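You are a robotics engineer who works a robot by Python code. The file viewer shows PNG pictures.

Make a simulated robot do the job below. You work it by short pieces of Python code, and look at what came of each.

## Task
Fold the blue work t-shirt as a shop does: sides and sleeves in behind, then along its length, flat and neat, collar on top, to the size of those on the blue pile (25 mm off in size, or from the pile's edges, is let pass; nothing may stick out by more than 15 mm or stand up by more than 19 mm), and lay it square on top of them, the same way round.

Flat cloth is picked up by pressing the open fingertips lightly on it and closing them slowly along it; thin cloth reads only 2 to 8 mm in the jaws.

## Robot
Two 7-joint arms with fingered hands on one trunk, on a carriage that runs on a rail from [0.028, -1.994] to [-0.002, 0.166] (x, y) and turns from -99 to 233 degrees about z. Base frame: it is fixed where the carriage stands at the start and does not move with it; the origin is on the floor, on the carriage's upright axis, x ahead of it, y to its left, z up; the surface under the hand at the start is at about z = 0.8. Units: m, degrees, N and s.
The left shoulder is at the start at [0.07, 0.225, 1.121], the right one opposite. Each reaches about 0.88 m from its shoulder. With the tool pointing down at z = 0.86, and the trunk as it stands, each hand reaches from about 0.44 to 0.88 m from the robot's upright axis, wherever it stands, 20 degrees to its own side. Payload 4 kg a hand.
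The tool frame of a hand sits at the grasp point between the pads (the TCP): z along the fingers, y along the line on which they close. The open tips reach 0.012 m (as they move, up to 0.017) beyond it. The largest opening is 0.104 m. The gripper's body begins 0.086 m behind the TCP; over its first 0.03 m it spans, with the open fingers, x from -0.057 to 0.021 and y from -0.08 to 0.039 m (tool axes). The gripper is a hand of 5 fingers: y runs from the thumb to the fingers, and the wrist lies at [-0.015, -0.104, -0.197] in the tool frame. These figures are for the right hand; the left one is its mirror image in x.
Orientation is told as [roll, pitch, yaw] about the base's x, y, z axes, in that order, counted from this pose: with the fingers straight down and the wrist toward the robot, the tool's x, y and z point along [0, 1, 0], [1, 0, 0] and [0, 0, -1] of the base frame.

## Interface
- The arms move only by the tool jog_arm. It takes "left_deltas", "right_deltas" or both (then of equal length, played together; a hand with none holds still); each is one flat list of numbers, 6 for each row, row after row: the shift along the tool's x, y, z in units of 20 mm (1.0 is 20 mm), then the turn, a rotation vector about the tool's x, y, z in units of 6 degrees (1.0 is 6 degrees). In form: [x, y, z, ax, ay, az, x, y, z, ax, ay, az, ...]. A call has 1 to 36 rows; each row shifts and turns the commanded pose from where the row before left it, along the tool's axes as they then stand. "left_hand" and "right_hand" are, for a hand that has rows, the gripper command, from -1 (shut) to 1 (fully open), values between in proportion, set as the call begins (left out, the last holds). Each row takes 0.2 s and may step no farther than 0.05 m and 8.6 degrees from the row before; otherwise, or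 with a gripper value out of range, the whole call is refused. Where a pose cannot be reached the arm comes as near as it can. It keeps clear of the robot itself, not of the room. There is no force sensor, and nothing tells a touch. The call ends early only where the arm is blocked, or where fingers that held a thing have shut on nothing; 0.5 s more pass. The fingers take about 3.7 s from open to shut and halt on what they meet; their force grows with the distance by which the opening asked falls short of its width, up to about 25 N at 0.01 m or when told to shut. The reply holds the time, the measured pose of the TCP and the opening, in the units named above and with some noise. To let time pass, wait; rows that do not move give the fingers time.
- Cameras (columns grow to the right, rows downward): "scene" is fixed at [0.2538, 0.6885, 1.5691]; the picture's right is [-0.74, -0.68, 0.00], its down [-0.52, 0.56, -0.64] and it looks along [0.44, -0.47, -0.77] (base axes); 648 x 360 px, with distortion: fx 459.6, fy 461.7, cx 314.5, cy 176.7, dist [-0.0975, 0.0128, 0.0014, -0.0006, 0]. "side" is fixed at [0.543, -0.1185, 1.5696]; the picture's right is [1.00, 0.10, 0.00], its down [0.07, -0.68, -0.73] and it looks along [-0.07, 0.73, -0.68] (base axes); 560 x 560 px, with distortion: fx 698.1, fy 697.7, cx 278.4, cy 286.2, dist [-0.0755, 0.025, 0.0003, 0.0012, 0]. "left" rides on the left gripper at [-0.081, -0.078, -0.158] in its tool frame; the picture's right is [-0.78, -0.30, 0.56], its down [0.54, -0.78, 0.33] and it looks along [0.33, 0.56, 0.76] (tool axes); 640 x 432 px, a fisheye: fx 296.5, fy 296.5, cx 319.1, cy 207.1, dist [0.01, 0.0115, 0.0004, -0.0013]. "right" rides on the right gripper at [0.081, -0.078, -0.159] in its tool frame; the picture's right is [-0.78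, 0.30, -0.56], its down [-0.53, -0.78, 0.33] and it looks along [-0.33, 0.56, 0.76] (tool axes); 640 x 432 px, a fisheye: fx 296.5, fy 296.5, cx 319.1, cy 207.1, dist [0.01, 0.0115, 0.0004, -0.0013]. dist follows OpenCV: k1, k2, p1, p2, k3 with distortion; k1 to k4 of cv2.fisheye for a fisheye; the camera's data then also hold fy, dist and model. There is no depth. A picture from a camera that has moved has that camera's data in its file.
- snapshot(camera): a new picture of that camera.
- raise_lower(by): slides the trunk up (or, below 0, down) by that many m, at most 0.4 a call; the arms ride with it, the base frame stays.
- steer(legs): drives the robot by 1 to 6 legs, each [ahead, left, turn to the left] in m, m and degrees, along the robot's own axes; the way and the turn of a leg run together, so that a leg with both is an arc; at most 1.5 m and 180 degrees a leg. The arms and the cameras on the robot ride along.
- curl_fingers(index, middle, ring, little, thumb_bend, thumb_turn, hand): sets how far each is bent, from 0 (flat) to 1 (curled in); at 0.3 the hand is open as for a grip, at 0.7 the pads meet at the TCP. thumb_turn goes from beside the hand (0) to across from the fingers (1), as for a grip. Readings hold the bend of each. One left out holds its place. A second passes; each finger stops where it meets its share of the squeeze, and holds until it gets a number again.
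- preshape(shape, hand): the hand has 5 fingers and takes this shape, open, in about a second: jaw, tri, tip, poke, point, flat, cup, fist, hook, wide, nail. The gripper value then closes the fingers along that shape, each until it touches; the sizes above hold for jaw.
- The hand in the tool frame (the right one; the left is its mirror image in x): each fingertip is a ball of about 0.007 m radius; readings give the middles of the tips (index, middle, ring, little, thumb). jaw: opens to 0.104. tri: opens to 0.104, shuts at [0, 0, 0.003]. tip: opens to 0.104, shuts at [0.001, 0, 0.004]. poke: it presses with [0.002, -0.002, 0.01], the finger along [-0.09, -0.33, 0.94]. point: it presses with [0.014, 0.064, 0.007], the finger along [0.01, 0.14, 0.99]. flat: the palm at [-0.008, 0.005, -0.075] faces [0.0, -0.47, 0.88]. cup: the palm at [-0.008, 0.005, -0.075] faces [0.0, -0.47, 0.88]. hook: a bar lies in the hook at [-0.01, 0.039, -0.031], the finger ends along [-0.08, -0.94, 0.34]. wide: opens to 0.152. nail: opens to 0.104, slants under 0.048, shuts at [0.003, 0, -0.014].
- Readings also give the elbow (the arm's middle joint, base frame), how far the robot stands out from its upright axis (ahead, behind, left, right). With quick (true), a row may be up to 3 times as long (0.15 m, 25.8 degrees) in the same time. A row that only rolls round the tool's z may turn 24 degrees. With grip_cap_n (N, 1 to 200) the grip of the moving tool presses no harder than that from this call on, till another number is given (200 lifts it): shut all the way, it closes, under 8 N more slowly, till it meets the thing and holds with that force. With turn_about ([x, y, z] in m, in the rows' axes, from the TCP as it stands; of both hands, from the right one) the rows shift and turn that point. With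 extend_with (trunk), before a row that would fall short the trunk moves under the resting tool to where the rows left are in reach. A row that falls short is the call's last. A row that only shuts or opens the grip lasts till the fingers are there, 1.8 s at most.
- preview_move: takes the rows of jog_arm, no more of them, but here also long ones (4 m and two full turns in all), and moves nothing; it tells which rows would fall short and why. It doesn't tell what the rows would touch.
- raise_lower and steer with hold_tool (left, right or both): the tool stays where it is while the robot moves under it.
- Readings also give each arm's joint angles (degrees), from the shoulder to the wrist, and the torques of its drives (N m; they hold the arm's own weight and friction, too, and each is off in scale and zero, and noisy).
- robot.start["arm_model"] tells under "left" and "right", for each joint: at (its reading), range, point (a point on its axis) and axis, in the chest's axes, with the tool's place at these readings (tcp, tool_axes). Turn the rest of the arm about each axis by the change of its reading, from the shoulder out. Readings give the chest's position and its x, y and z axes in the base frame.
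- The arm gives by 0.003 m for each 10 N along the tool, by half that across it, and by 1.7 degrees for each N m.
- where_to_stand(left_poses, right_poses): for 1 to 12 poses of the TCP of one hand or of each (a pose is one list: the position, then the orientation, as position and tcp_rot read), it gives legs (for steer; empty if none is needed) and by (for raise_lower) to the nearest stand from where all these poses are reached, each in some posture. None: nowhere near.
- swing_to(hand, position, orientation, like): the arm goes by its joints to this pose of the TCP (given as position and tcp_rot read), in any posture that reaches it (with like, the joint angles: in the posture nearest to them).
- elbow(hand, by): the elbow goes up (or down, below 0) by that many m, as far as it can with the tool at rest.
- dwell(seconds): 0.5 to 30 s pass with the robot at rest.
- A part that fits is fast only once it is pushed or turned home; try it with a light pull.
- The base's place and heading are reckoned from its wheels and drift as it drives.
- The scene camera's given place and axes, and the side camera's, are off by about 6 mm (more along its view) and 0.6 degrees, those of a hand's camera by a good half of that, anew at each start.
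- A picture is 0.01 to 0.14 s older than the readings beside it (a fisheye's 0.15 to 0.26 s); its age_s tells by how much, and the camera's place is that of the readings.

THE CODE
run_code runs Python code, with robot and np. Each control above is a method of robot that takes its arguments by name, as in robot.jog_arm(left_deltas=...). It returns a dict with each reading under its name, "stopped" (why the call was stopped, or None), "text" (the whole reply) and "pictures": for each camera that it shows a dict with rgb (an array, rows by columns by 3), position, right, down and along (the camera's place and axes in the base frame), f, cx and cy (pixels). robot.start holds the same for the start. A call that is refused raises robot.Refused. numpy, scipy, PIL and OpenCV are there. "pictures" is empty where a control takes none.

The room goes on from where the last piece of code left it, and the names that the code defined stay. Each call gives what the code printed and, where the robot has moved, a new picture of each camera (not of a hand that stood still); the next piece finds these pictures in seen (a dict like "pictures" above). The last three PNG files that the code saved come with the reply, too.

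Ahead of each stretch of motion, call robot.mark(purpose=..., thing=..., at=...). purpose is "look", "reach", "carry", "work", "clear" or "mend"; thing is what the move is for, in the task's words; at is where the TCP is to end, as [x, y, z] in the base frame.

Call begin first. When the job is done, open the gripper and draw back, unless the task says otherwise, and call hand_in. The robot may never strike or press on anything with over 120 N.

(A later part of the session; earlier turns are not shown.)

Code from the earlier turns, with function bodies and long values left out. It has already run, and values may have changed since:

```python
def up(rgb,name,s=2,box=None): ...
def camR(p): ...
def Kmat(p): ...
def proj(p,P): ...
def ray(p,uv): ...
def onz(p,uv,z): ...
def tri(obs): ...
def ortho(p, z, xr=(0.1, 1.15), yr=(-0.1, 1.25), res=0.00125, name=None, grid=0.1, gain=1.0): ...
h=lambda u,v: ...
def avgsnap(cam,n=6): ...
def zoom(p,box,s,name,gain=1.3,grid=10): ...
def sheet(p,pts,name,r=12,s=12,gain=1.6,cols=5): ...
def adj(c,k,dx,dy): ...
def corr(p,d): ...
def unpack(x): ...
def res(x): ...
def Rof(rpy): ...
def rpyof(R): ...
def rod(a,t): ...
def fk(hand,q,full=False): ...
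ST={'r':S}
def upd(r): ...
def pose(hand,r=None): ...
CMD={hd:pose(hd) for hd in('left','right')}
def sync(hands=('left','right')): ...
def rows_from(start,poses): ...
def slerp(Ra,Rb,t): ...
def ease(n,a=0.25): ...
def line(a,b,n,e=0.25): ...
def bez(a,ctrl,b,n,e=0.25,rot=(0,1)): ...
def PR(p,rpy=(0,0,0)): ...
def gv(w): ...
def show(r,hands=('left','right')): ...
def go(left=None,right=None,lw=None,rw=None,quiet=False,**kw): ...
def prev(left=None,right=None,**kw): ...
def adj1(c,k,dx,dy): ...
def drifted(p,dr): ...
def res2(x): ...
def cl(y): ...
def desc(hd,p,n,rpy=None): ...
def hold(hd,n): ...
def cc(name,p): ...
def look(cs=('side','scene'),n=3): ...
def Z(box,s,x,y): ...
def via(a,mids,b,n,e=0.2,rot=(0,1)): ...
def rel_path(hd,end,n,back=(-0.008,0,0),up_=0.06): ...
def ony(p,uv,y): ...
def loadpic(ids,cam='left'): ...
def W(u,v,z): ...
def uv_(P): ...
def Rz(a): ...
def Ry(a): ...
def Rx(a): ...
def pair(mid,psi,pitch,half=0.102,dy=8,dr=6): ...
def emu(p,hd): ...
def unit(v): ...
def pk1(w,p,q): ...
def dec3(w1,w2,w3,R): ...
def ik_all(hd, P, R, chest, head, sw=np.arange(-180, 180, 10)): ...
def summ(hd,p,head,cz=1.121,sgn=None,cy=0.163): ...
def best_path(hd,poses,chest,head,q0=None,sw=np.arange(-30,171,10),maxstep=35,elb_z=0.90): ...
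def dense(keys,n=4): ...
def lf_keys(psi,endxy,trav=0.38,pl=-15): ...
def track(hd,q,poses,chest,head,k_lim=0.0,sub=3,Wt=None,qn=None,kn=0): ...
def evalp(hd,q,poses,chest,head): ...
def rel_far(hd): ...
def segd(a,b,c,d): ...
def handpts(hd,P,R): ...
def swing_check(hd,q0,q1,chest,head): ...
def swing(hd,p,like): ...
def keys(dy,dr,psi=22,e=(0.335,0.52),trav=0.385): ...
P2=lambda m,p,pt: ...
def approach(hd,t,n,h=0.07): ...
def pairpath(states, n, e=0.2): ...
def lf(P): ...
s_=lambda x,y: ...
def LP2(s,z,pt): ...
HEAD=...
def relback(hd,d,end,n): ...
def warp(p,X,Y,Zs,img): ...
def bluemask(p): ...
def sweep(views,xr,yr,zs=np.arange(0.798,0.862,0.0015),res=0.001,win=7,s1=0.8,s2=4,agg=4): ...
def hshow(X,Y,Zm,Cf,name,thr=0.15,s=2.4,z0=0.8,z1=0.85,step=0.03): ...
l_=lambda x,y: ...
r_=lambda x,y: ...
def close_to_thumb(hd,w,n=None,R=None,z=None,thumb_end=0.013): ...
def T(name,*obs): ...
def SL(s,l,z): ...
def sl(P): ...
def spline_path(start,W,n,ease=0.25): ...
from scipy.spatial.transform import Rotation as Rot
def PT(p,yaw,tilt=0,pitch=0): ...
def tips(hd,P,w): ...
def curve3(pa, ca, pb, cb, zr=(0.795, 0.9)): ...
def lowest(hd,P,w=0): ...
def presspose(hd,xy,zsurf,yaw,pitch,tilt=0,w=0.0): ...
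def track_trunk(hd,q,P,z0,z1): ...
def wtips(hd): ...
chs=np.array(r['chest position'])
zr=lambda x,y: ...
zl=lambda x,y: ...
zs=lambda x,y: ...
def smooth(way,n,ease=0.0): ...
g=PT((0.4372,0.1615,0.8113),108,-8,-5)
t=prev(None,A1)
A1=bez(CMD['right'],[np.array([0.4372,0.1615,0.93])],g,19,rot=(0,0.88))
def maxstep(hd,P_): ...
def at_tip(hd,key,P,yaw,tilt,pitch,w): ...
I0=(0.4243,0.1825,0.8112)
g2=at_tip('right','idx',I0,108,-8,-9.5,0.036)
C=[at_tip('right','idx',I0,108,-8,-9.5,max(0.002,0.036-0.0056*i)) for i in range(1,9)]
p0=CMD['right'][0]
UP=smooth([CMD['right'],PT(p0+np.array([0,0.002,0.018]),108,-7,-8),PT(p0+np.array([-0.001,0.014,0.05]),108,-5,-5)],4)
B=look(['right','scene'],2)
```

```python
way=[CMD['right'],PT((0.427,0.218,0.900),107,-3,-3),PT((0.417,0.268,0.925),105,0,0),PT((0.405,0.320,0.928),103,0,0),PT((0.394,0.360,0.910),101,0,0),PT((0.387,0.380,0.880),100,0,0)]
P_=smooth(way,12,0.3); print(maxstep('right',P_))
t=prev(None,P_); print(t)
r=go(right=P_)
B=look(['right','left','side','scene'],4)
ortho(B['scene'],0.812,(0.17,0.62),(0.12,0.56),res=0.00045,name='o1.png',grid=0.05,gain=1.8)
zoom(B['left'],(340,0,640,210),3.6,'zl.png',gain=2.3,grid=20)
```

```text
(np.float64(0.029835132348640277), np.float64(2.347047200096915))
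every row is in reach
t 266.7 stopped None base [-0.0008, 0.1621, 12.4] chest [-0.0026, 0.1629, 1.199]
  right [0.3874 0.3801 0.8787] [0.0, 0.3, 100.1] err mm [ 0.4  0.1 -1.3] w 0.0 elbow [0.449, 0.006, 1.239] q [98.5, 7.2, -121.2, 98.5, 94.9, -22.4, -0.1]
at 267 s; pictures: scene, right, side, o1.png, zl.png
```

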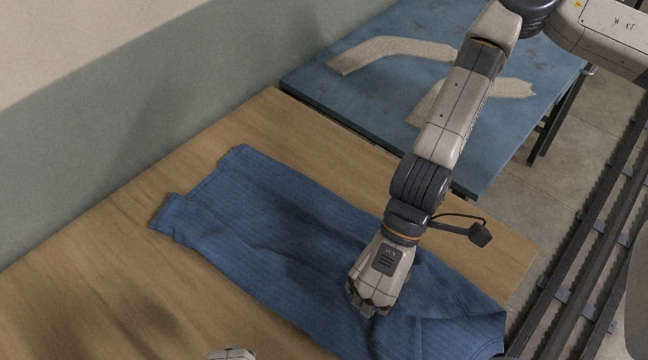

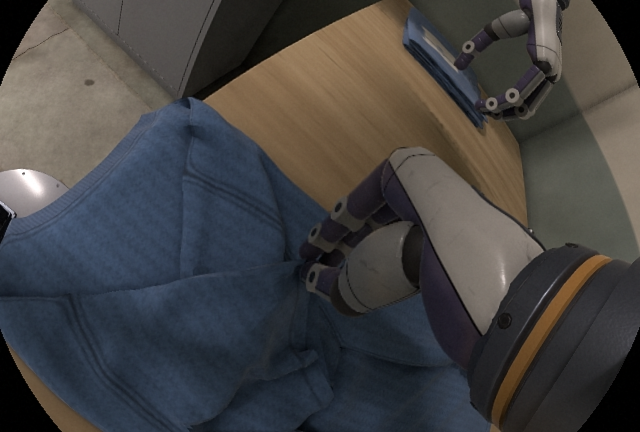

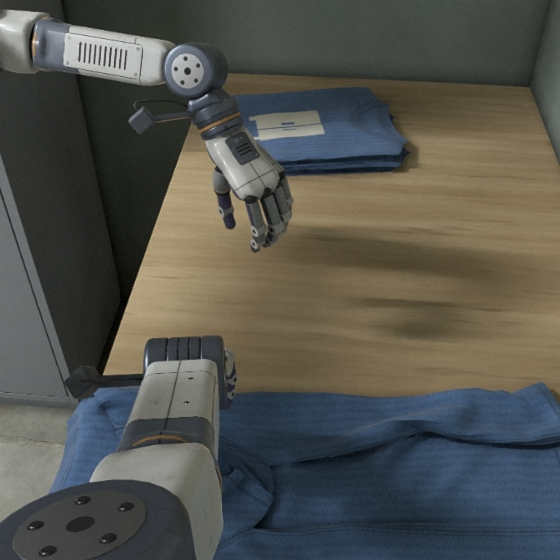

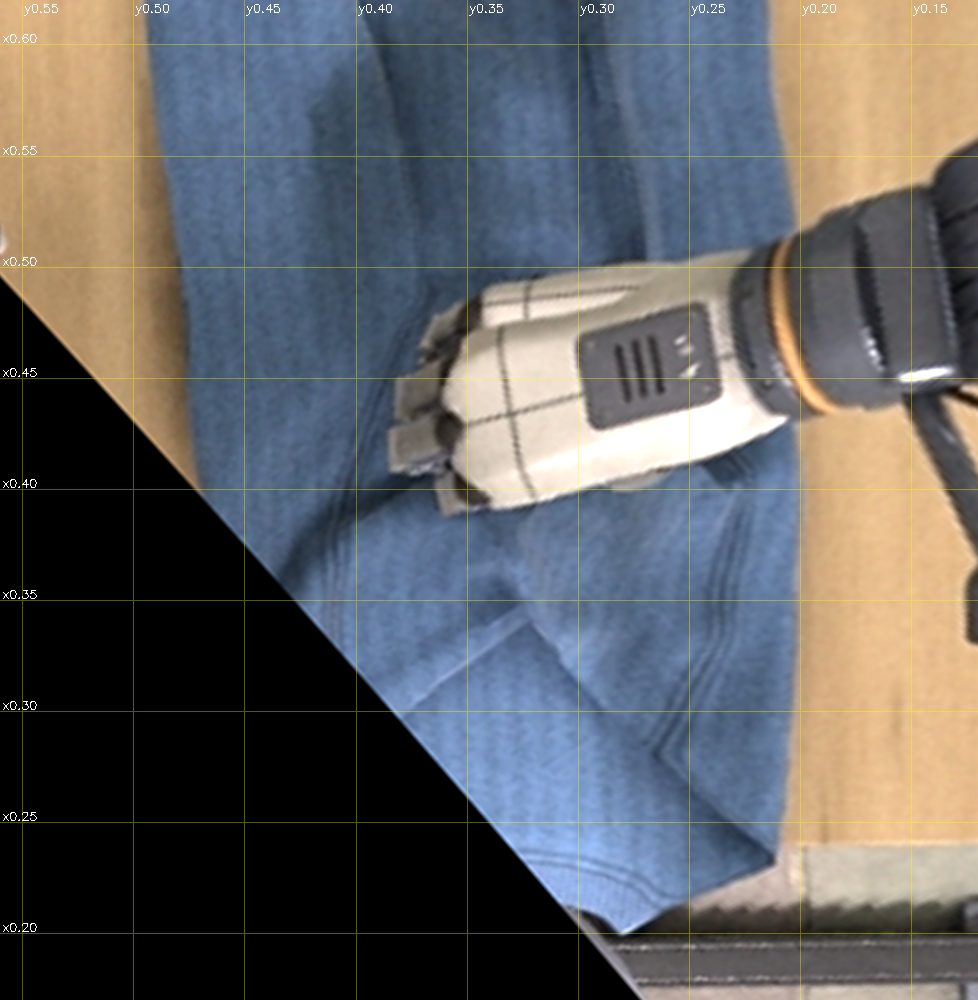

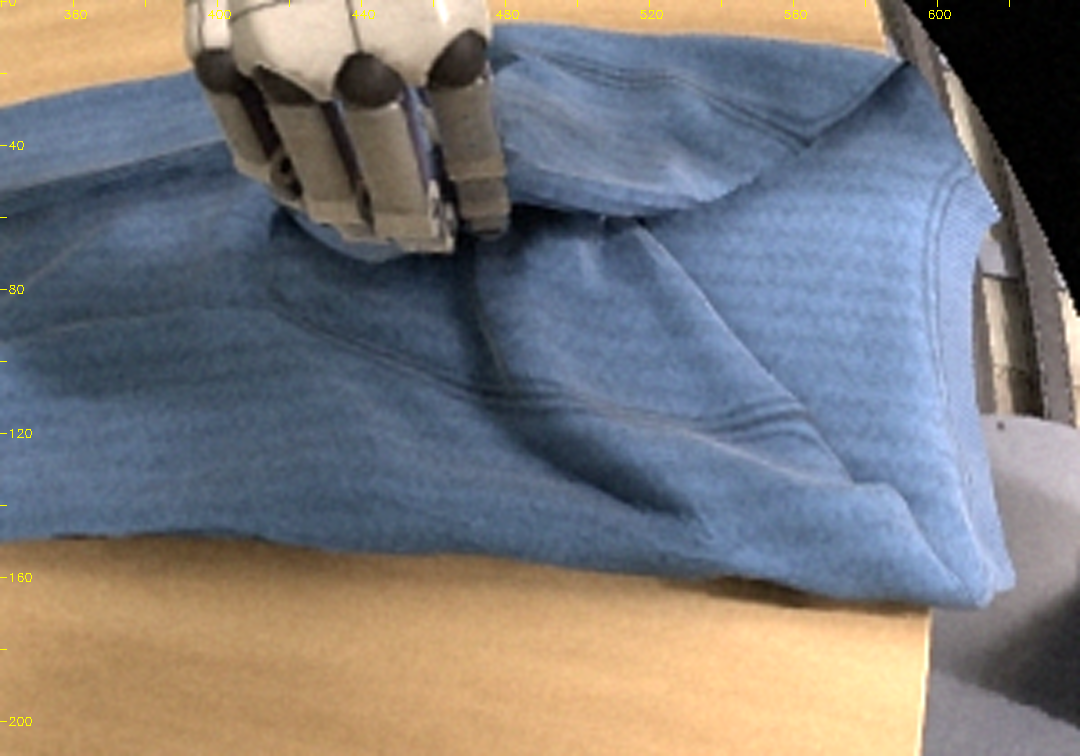

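```python
d1=PT((0.381,0.391,0.8285),100,0,0)
D=bez(CMD['right'],[np.array([0.383,0.388,0.855])],d1,4)
ty=np.array([np.cos(np.radians(100)),np.sin(np.radians(100)),0])
o1=PT(d1[0]+ty*0.020+np.array([0,0,0.002]),100,0,-5)
o2=PT(o1[0]+np.array([0.002,0.022,0.003]),98,0,-6)
hR=PT((0.36,0.20,0.955),35,0,8)
O=line(d1,o1,7,e=0.05)+line(o1,o2,2,e=0.0)+bez(o2,[o2[0]+np.array([0.0,0.02,0.06]),np.array([0.40,0.33,0.97])],hR,14,rot=(0.15,1))
qR=np.array(ST['r']['right_joint angles'])
e=evalp('right',qR,D+O,chs,HEAD); print(round(e[0],1),round(e[1],4),np.round(e[2][:,3].max()),np.round(e[2][:,5].min()),maxstep('right',D+O))
t=prev(None,D+O); print(t)
if t.startswith('every'):
    r=go(right=D); r=go(right=O,rw=0.042)
    B=look(['right','left','side','scene'],5)
    ortho(B['right'],0.812,(0.17,0.62),(0.14,0.54),res=0.00042,name='o2.png',grid=0.05,gain=2.2)
    ortho(B['scene'],0.812,(0.17,0.90),(0.12,0.58),res=0.0007,name='o1.png',grid=0.05,gain=1.7)
    zoom(B['left'],(220,0,640,210),2.8,'zl.png',gain=2.3,grid=20)
```

```text
21.8 0.0 139.0 -67.0 (np.float64(0.02626121386694466), np.float64(6.707879465358902))
every row is in reach
t 268.0 stopped None base [-0.0008, 0.1621, 12.4] chest [-0.0026, 0.1629, 1.1996]
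  right [0.3822 0.3901 0.8273] [-0.1, 0.3, 100.1] err mm [ 1.2 -0.9 -1.2] w 0.0 elbow [0.45, 0.005, 1.166] q [85.8, 7.5, -115.6, 93.6, 82.5, -27.6, 1.6]
t 273.1 stopped None base [-0.0008, 0.1621, 12.4] chest [-0.0028, 0.1629, 1.1996]
  right [0.3601 0.2001 0.9545] [-0.1, 7.8, 34.9] err mm [ 0.1  0.1 -0.5] w 0.0406 elbow [0.439, -0.139, 1.231] q [97.1, 32.3, -104.9, 139.0, 55.6, -76.9, 90.4]
at 273 s; pictures: scene, right, side, o2.png, o1.png, zl.png
```

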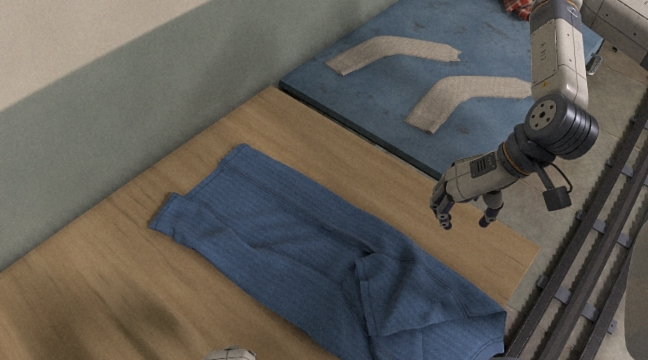

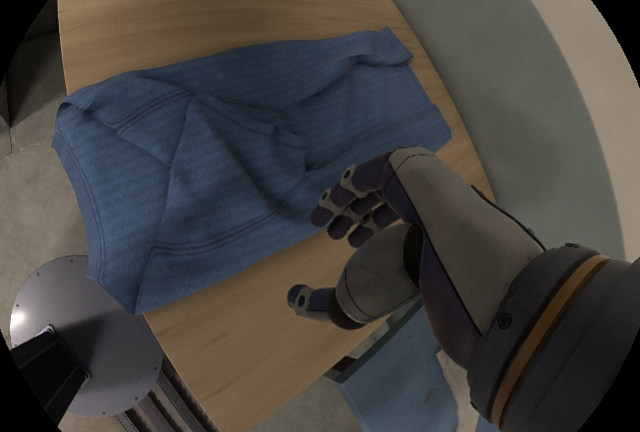

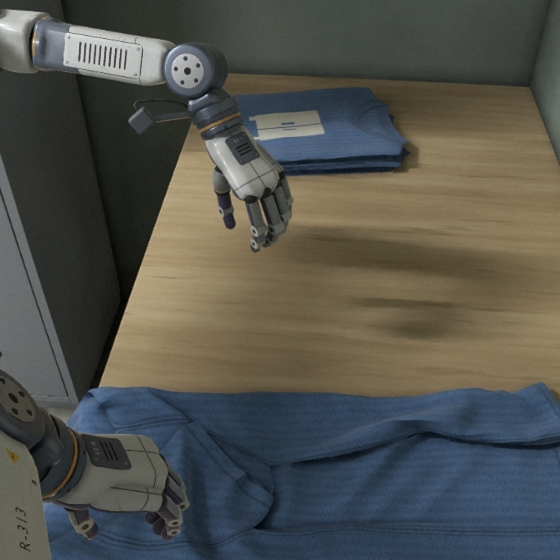

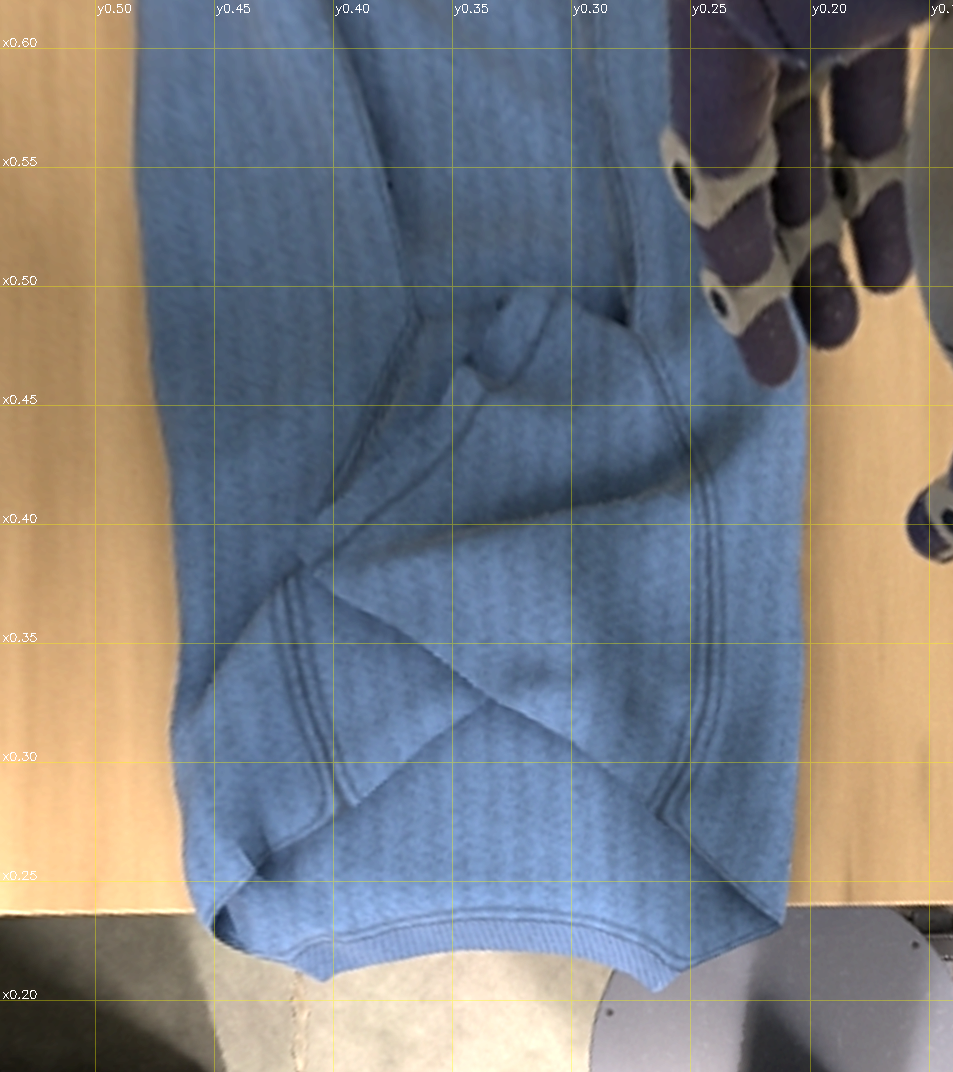

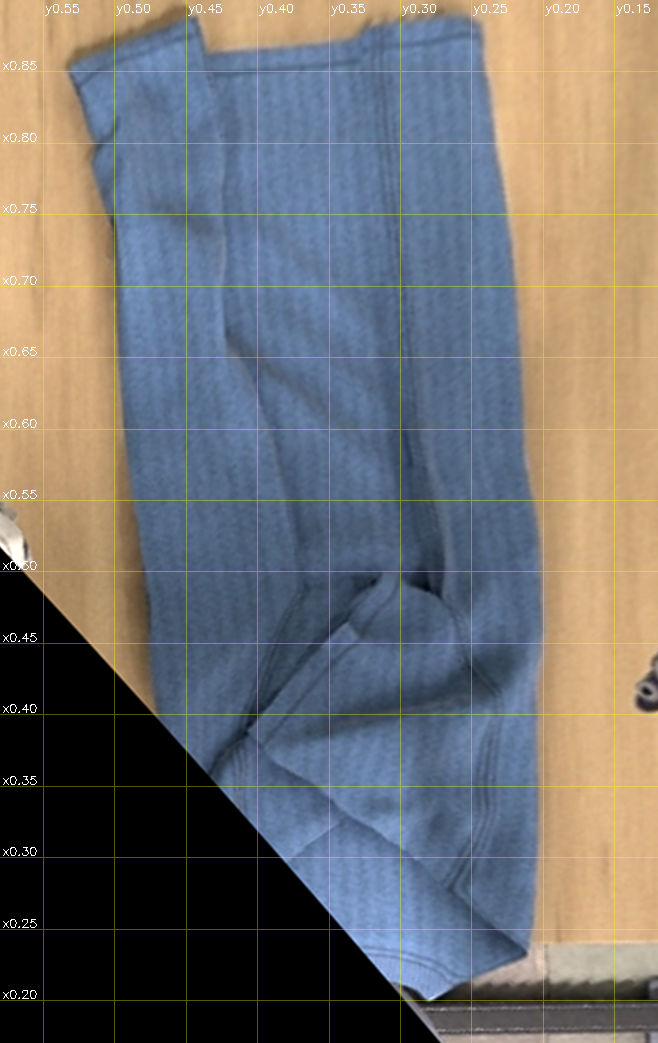

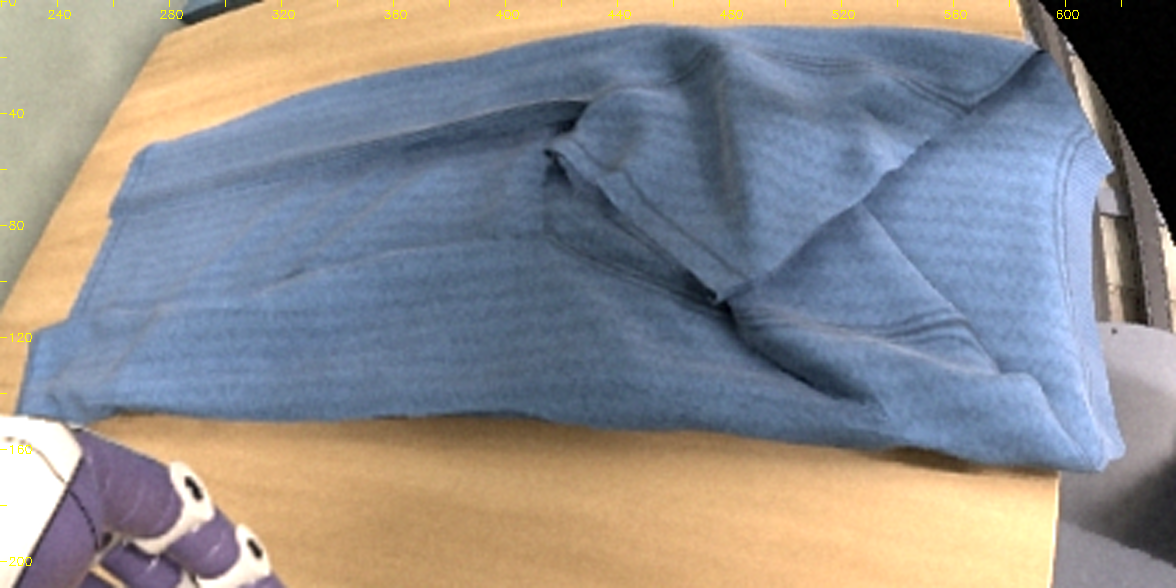

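```python
sync()
qL=np.array(ST['r']['left_joint angles']); qR=np.array(ST['r']['right_joint angles'])
wL=0.045; wR=0.042
zc=0.8112
aL=at_tip('left','idx',(0.300,0.408,zc),-45,0,20,wL); aR=at_tip('right','idx',(0.300,0.255,zc),45,0,20,wR)
print(tips('left',aL,wL)); print(tips('right',aR,wR))
dL=np.array([-0.011,0.017,0]); dR=np.array([-0.014,-0.029,0])
LA=bez(CMD['left'],[np.array([0.33,0.47,0.96]),aL[0]+np.array([0.005,0,0.06])],aL,14,rot=(0,0.8)); RA=bez(CMD['right'],[aR[0]+np.array([0.02,0,0.08])],aR,14,rot=(0,0.8))
LS=line(aL,(aL[0]+dL,aL[1]),4); RS=line(aR,(aR[0]+dR,aR[1]),4)
LU=line(LS[-1],(LS[-1][0]+np.array([0.02,0.01,0.06]),LS[-1][1]),4); RU=line(RS[-1],(RS[-1][0]+np.array([0.02,-0.01,0.06]),RS[-1][1]),4)
for hd,q,P_ in (('left',qL,LA+LS+LU),('right',qR,RA+RS+RU)):
    e=evalp(hd,q,P_,chs,HEAD); print(hd,round(e[0],1),round(e[1],4),np.round(e[2][:,3].max()),np.round(e[2][17]),maxstep(hd,P_))
print(prev(LA+LS+LU,RA+RS+RU))
X,Y,Zm,Cf=sweep([B['scene'],B['right']],(0.22,0.56),(0.18,0.50),zs=np.arange(0.795,0.86,0.001),res=0.001,win=7,agg=4)
hshow(X,Y,Zm,Cf,'h.png',s=3.2,z0=0.795,z1=0.85,step=0.018)
```

```text
{'idx': array([0.3   , 0.408 , 0.8112]), 'mid': array([0.312 , 0.42  , 0.8112]), 'ring': array([0.3257, 0.4304, 0.8146]), 'lit': array([0.3401, 0.4372, 0.8264]), 'thumb': array([0.2639, 0.4526, 0.833 ])}
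{'idx': array([0.3   , 0.255 , 0.8112]), 'mid': array([0.312 , 0.243 , 0.8112]), 'ring': array([0.3257, 0.2326, 0.8146]), 'lit': array([0.3401, 0.2258, 0.8265]), 'thumb': array([0.2659, 0.2124, 0.8319])}
left 49.3 0.0 134.0 [ 66.  68. -98. 133.  58. -58.  13.] (np.float64(0.02701911277189801), np.float64(2.23858789246006))
right 29.4 0.0 139.0 [  82.   20. -118.  133.   45.  -74.   91.] (np.float64(0.019762729127879148), np.float64(1.750332557789307))
every row is in reach
at 273 s; pictures: scene, side, h.png
```

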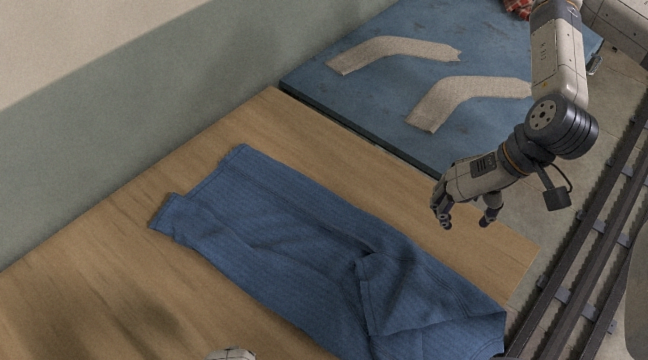

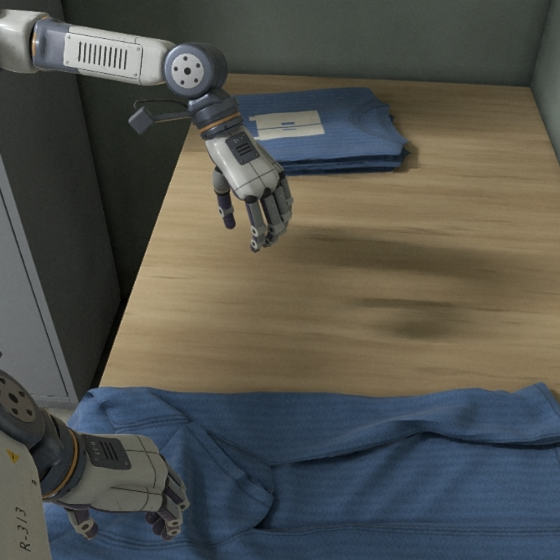

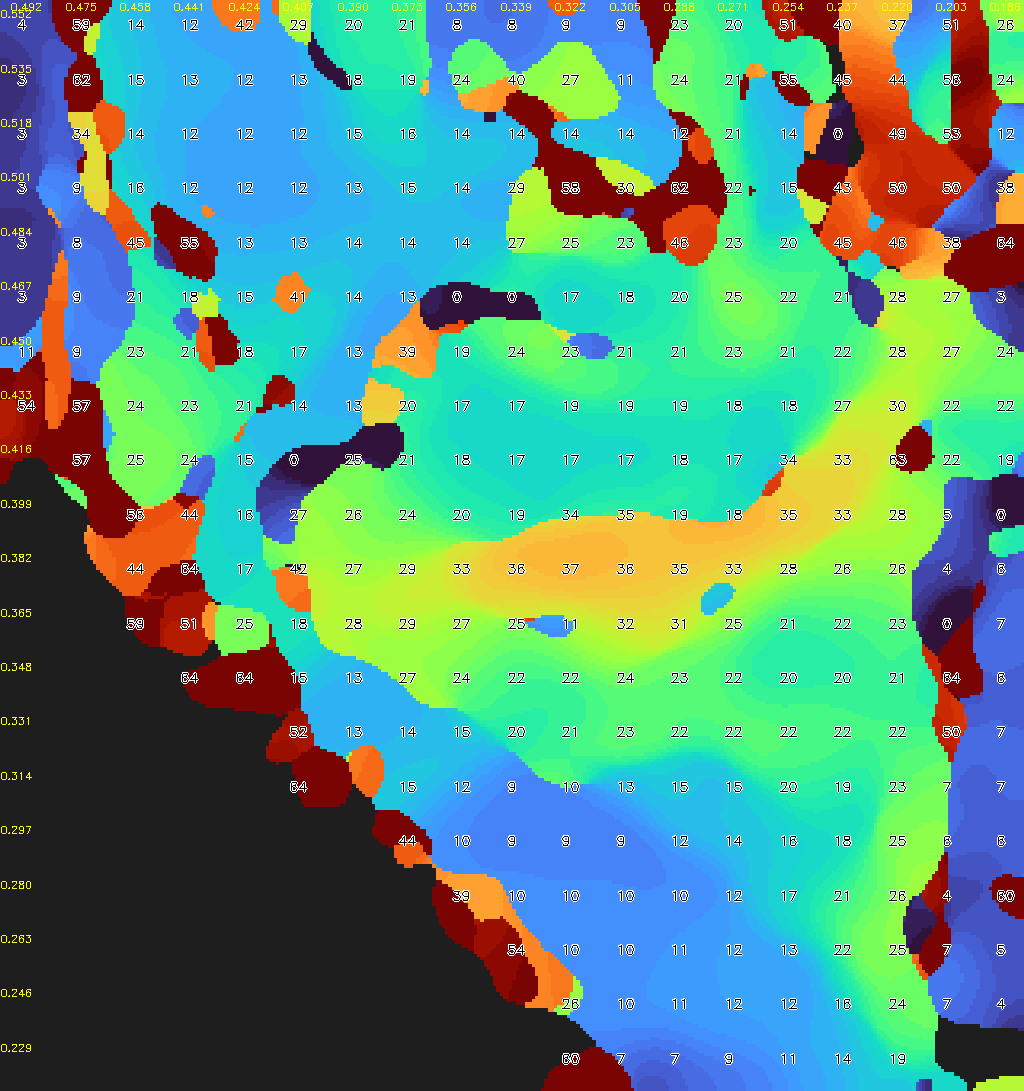

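```python
robot.mark(purpose='mend',thing='shoulder flaps of the blue work t-shirt',at=list(aL[0]))
r=go(left=LA,right=RA)
print(wtips('left')[:2],wtips('right')[:2])
r=go(left=LS,right=RS)
B=look(['right','left','side','scene'],3)
ortho(B['right'],0.812,(0.17,0.55),(0.14,0.54),res=0.00042,name='o2.png',grid=0.05,gain=2.2)
ortho(B['left'],0.812,(0.17,0.55),(0.14,0.54),res=0.00042,name='o1.png',grid=0.05,gain=2.2)
```

```text
t 276.3 stopped None base [-0.0008, 0.1621, 12.4] chest [-0.0029, 0.1628, 1.1997]
  left [0.2857 0.4307 0.8257] [0.3, 19.9, -45.2] err mm [ 0.1 -0.2  0.7] w 0.0454 elbow [0.098, 0.72, 1.124] q [63.4, 64.1, -93.9, 131.9, 57.5, -61.2, 15.2]
  right [0.2871 0.2335 0.8249] [-0.3, 20.3, 44.8] err mm [0.5 0.4 0.4] w 0.0406 elbow [0.451, -0.047, 1.147] q [82.3, 16.2, -115.5, 126.9, 49.2, -72.2, 88.7]
[[0.2997 0.4084 0.8125]
 [0.3123 0.4199 0.812 ]] [[0.3008 0.2545 0.8122]
 [0.3133 0.2429 0.8109]]
t 277.8 stopped None base [-0.0008, 0.1621, 12.4] chest [-0.0027, 0.1627, 1.1995]
  left [0.2747 0.4476 0.8255] [0.2, 19.8, -45.3] err mm [ 0.1 -0.3  0.5] w 0.0464 elbow [0.076, 0.726, 1.132] q [62.8, 68.2, -94.0, 132.9, 58.2, -59.3, 12.2]
  right [0.2726 0.2039 0.8253] [-0.2, 20.1, 44.9] err mm [ 0.  -0.2  0.8] w 0.0422 elbow [0.449, -0.069, 1.143] q [81.6, 19.9, -117.4, 132.8, 45.2, -73.9, 91.1]
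at 278 s; pictures: scene, right, left, side, o2.png, o1.png
```

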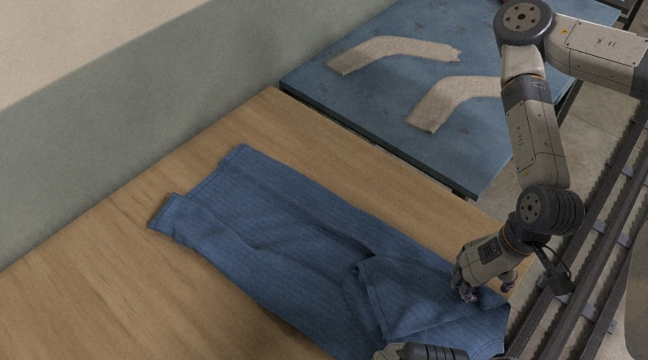

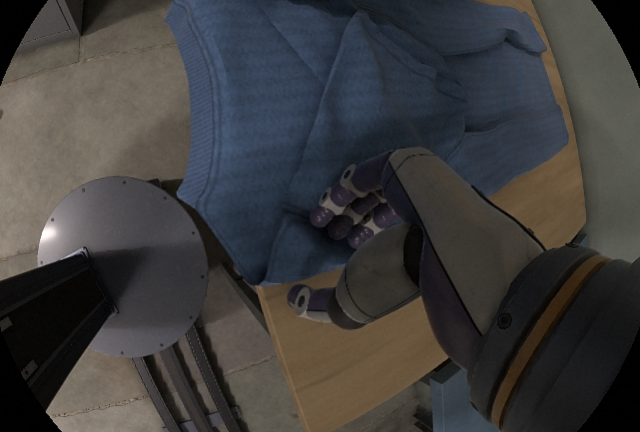

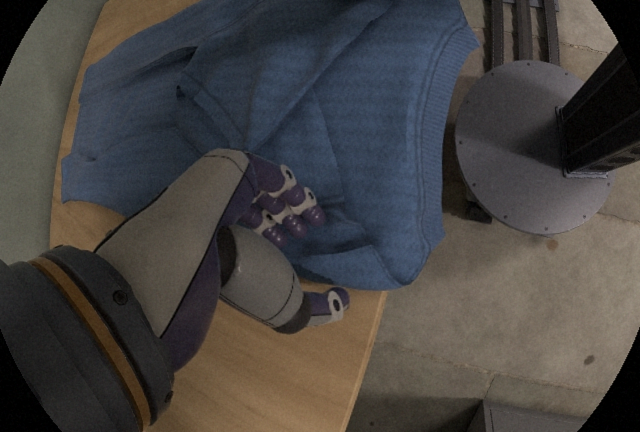

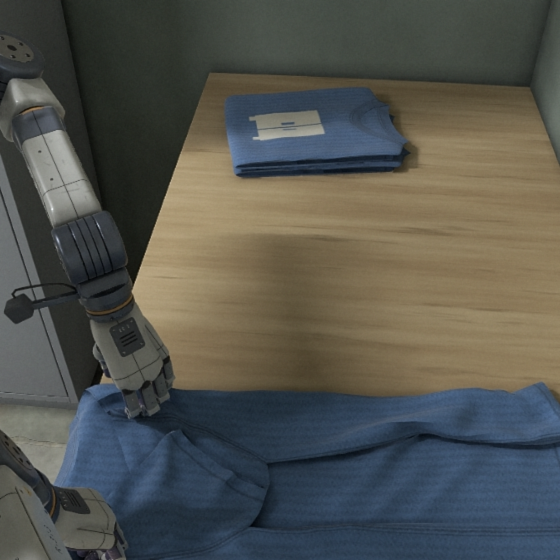

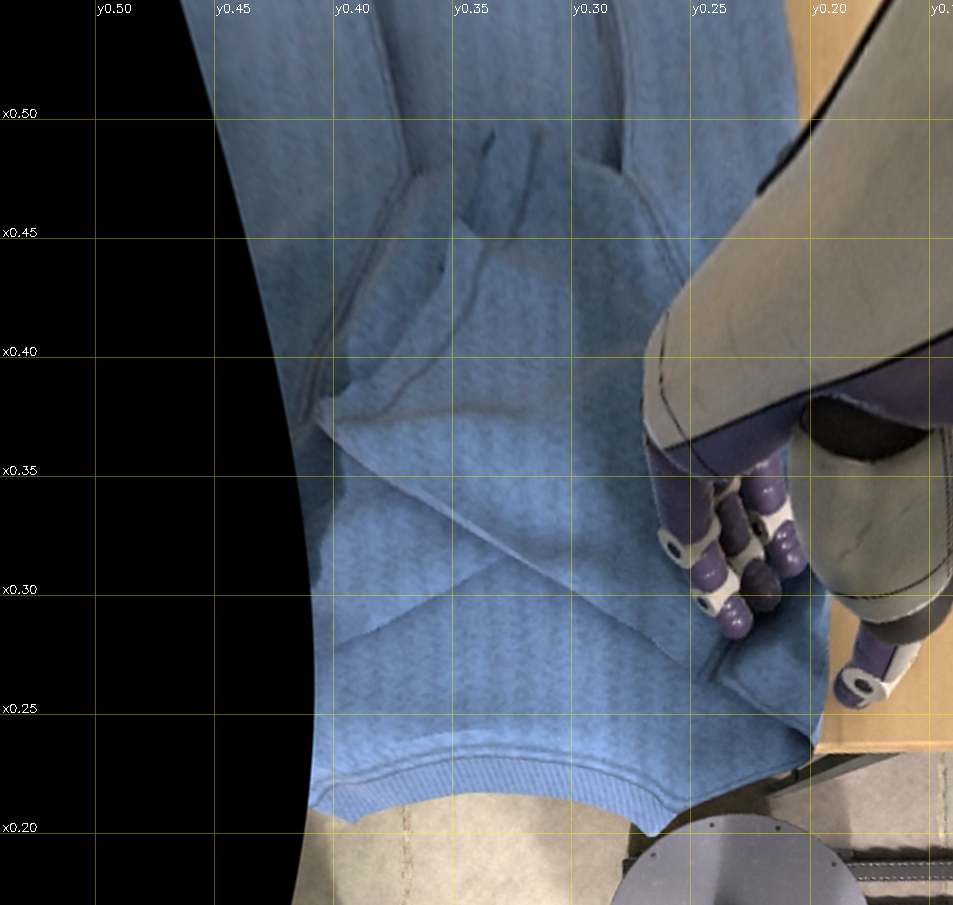

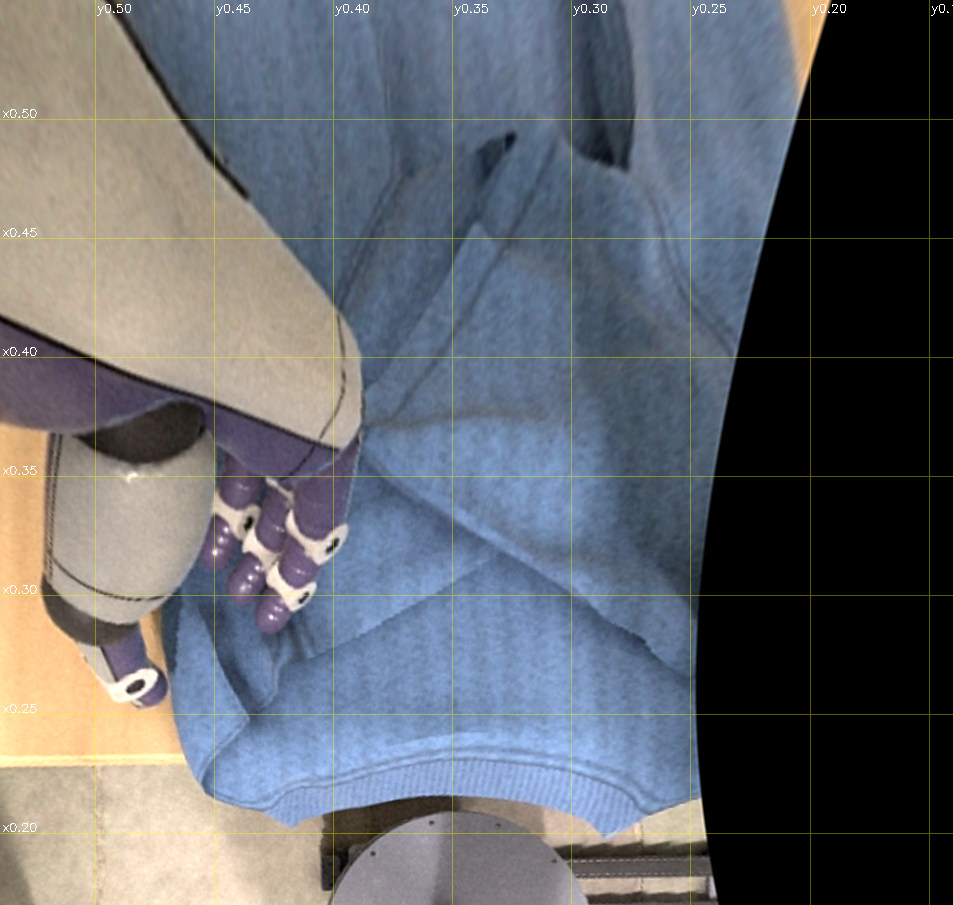

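```python
hL=PT((0.43,0.50,0.96),-30,0,5); hR=PT((0.43,0.19,0.96),25,0,3)
LU=bez(CMD['left'],[CMD['left'][0]+np.array([0.01,0.0,0.08])],hL,9,rot=(0.2,1)); RU=bez(CMD['right'],[CMD['right'][0]+np.array([0.02,0.0,0.08])],hR,9,rot=(0.2,1))
t=prev(LU,RU); print(t)
r=go(left=LU,right=RU)
B=look(['right','left','side','scene'],6)
ortho(B['scene'],0.812,(0.17,0.92),(0.14,0.58),res=0.00065,name='o1.png',grid=0.05,gain=1.7)
ortho(B['side'],0.812,(0.17,0.92),(0.14,0.58),res=0.00065,name='o2.png',grid=0.05,gain=1.7)
X,Y,Zm,Cf=sweep([B['left'],B['right']],(0.22,0.90),(0.18,0.55),zs=np.arange(0.793,0.86,0.001),res=0.0013,win=7,agg=4)
hshow(X,Y,Zm,Cf,'h.png',s=2.6,z0=0.795,z1=0.85,step=0.022)
```

```text
every row is in reach
t 280.2 stopped None base [-0.0008, 0.1621, 12.4] chest [-0.0028, 0.1628, 1.2004]
  left [0.4296 0.5002 0.9602] [0.0, 4.9, -30.1] err mm [-0.4  0.2  0.2] w 0.0444 elbow [0.091, 0.729, 1.17] q [76.7, 67.8, -80.6, 116.6, 80.6, -57.7, 6.9]
  right [0.4303 0.1899 0.9603] [-0.2, 3.2, 24.9] err mm [ 0.3 -0.1  0.3] w 0.042 elbow [0.43, -0.165, 1.232] q [97.6, 36.9, -105.8, 133.1, 52.1, -76.2, 91.3]
at 280 s; pictures: scene, right, left, side, o1.png, o2.png, h.png
```

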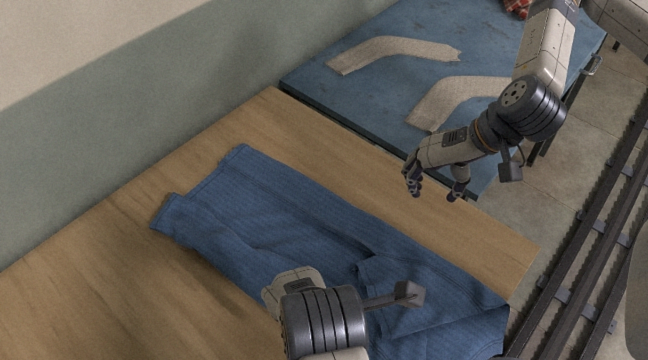

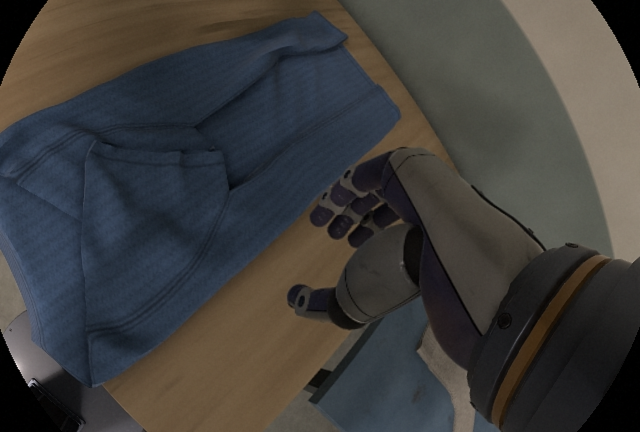

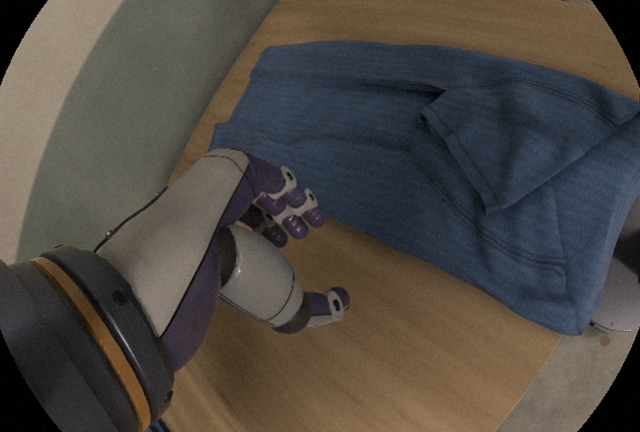

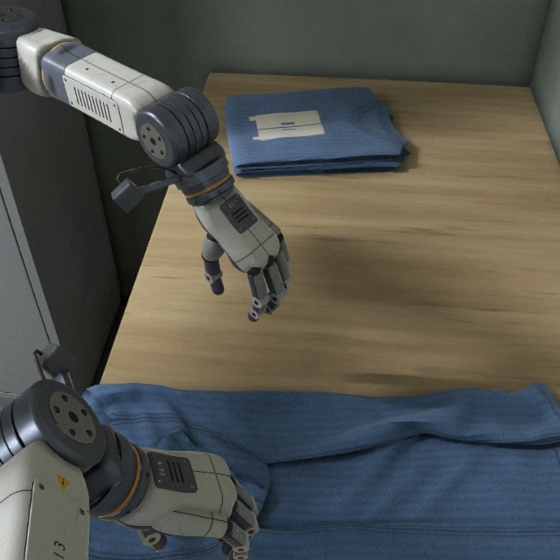

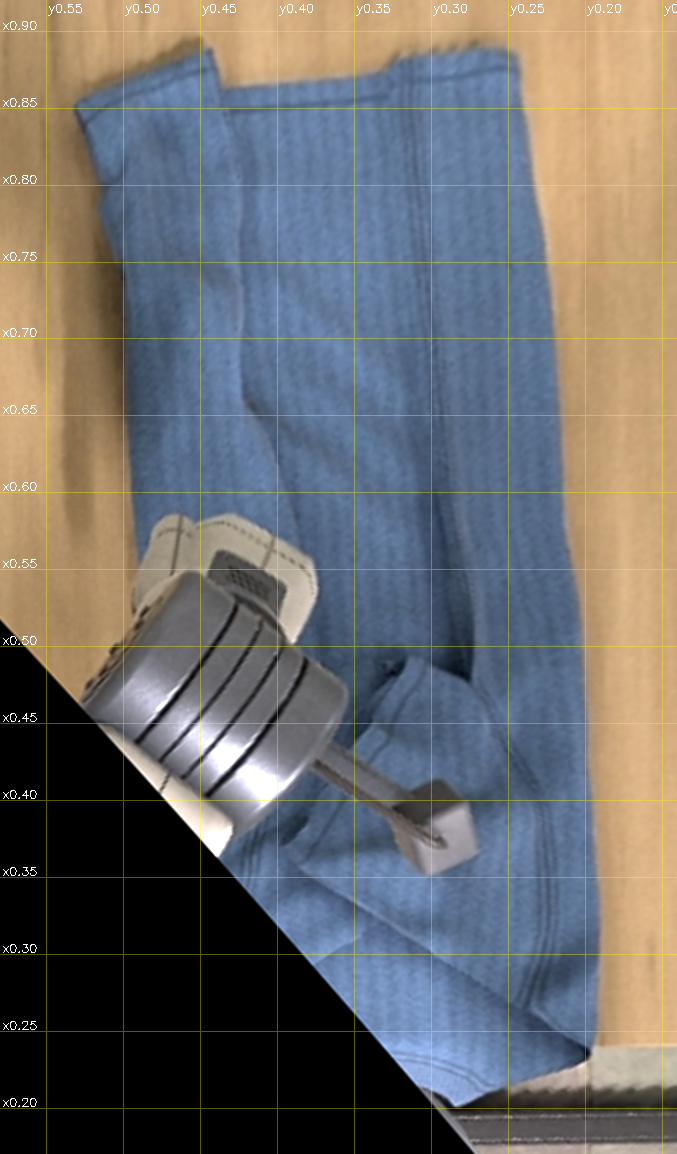

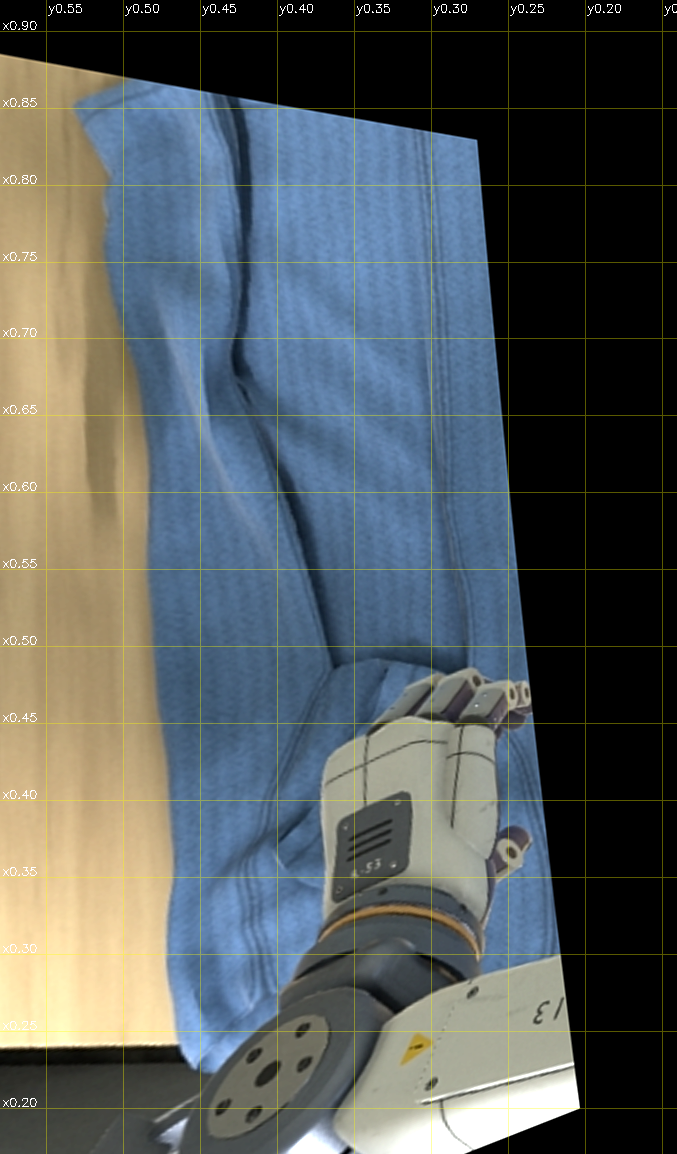

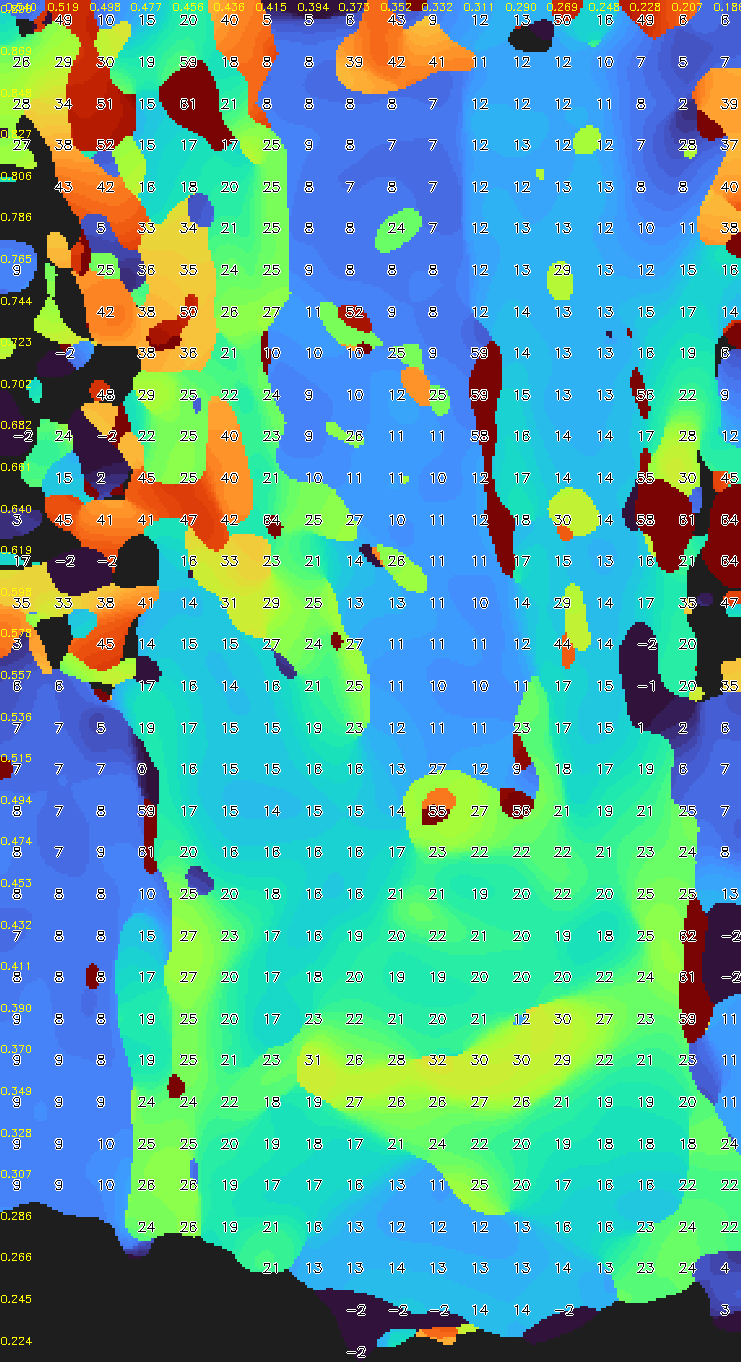

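```python
qL=np.array(ST['r']['left_joint angles']); qR=np.array(ST['r']['right_joint angles'])
wS=0.045
s0=PT((0.688,0.418,0.848),0,0,-1); s1=PT((0.688,0.438,0.828),0,0,-1); s2=PT((0.688,0.458,0.819),0,0,-1); s3=PT((0.688,0.464,0.8165),0,0,-1)
LA=bez(CMD['left'],[np.array([0.60,0.44,0.95]),np.array([0.688,0.395,0.89])],s0,12,e=0.1,rot=(0,0.8))+smooth([s0,s1,s2,s3],6)
pr=at_tip('right','thumb',(0.775,0.272,0.8105),20,0,-16,0.004)
RA=bez(CMD['right'],[np.array([0.66,0.22,0.96]),pr[0]+np.array([0,0,0.07])],pr,18,rot=(0,0.8))
for hd,q,P_ in (('left',qL,LA),('right',qR,RA)):
    e=evalp(hd,q,P_,chs,HEAD); print(hd,round(e[0],1),round(e[1],4),np.round(e[2][-1]),maxstep(hd,P_))
t=prev(LA,RA); print(t)
if t.startswith('every'):
    robot.mark(purpose='mend',thing='left side flap of the blue work t-shirt',at=list(s3[0]))
    r=go(left=LA,right=RA,lw=wS,rw=0.004)
    print(wtips('left'),wtips('right')[4])
    B=look(['right','left','side'],3)
    zoom(B['side'],(270,340,560,500),4,'zs.png',gain=1.7,grid=20)
```

```text
left 44.7 0.0 [ 69.  24. -84.  57.  55. -43.  32.] (np.float64(0.028269204630503645), np.float64(3.45205541819862))
right 31.4 0.0 [  75.    8. -108.   44.   38.  -28.   72.] (np.float64(0.02888088198223316), np.float64(1.691378597926768))
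every row is in reach
t 284.3 stopped None base [-0.0008, 0.1621, 12.4] chest [-0.0037, 0.1625, 1.1998]
  left [0.6874 0.463  0.8188] [-0.2, -1.2, -0.3] err mm [-0.6 -1.   2.3] w 0.0451 elbow [0.284, 0.578, 1.089] q [69.4, 23.7, -84.9, 57.4, 56.3, -42.6, 31.9]
  right [0.784  0.2745 0.818 ] [-0.1, -15.8, 20.2] err mm [-0.2 -0.8  1.6] w 0.0031 elbow [0.44, -0.001, 1.111] q [75.9, 8.2, -109.0, 44.0, 39.2, -28.0, 71.4]
[[0.7174 0.4569 0.8153]
 [0.7164 0.4743 0.816 ]
 [0.7172 0.4902 0.8191]
 [0.7192 0.5063 0.8316]
 [0.657  0.462  0.816 ]] [0.7763 0.2716 0.8134]
at 285 s; pictures: scene, right, left, side, zs.png
```

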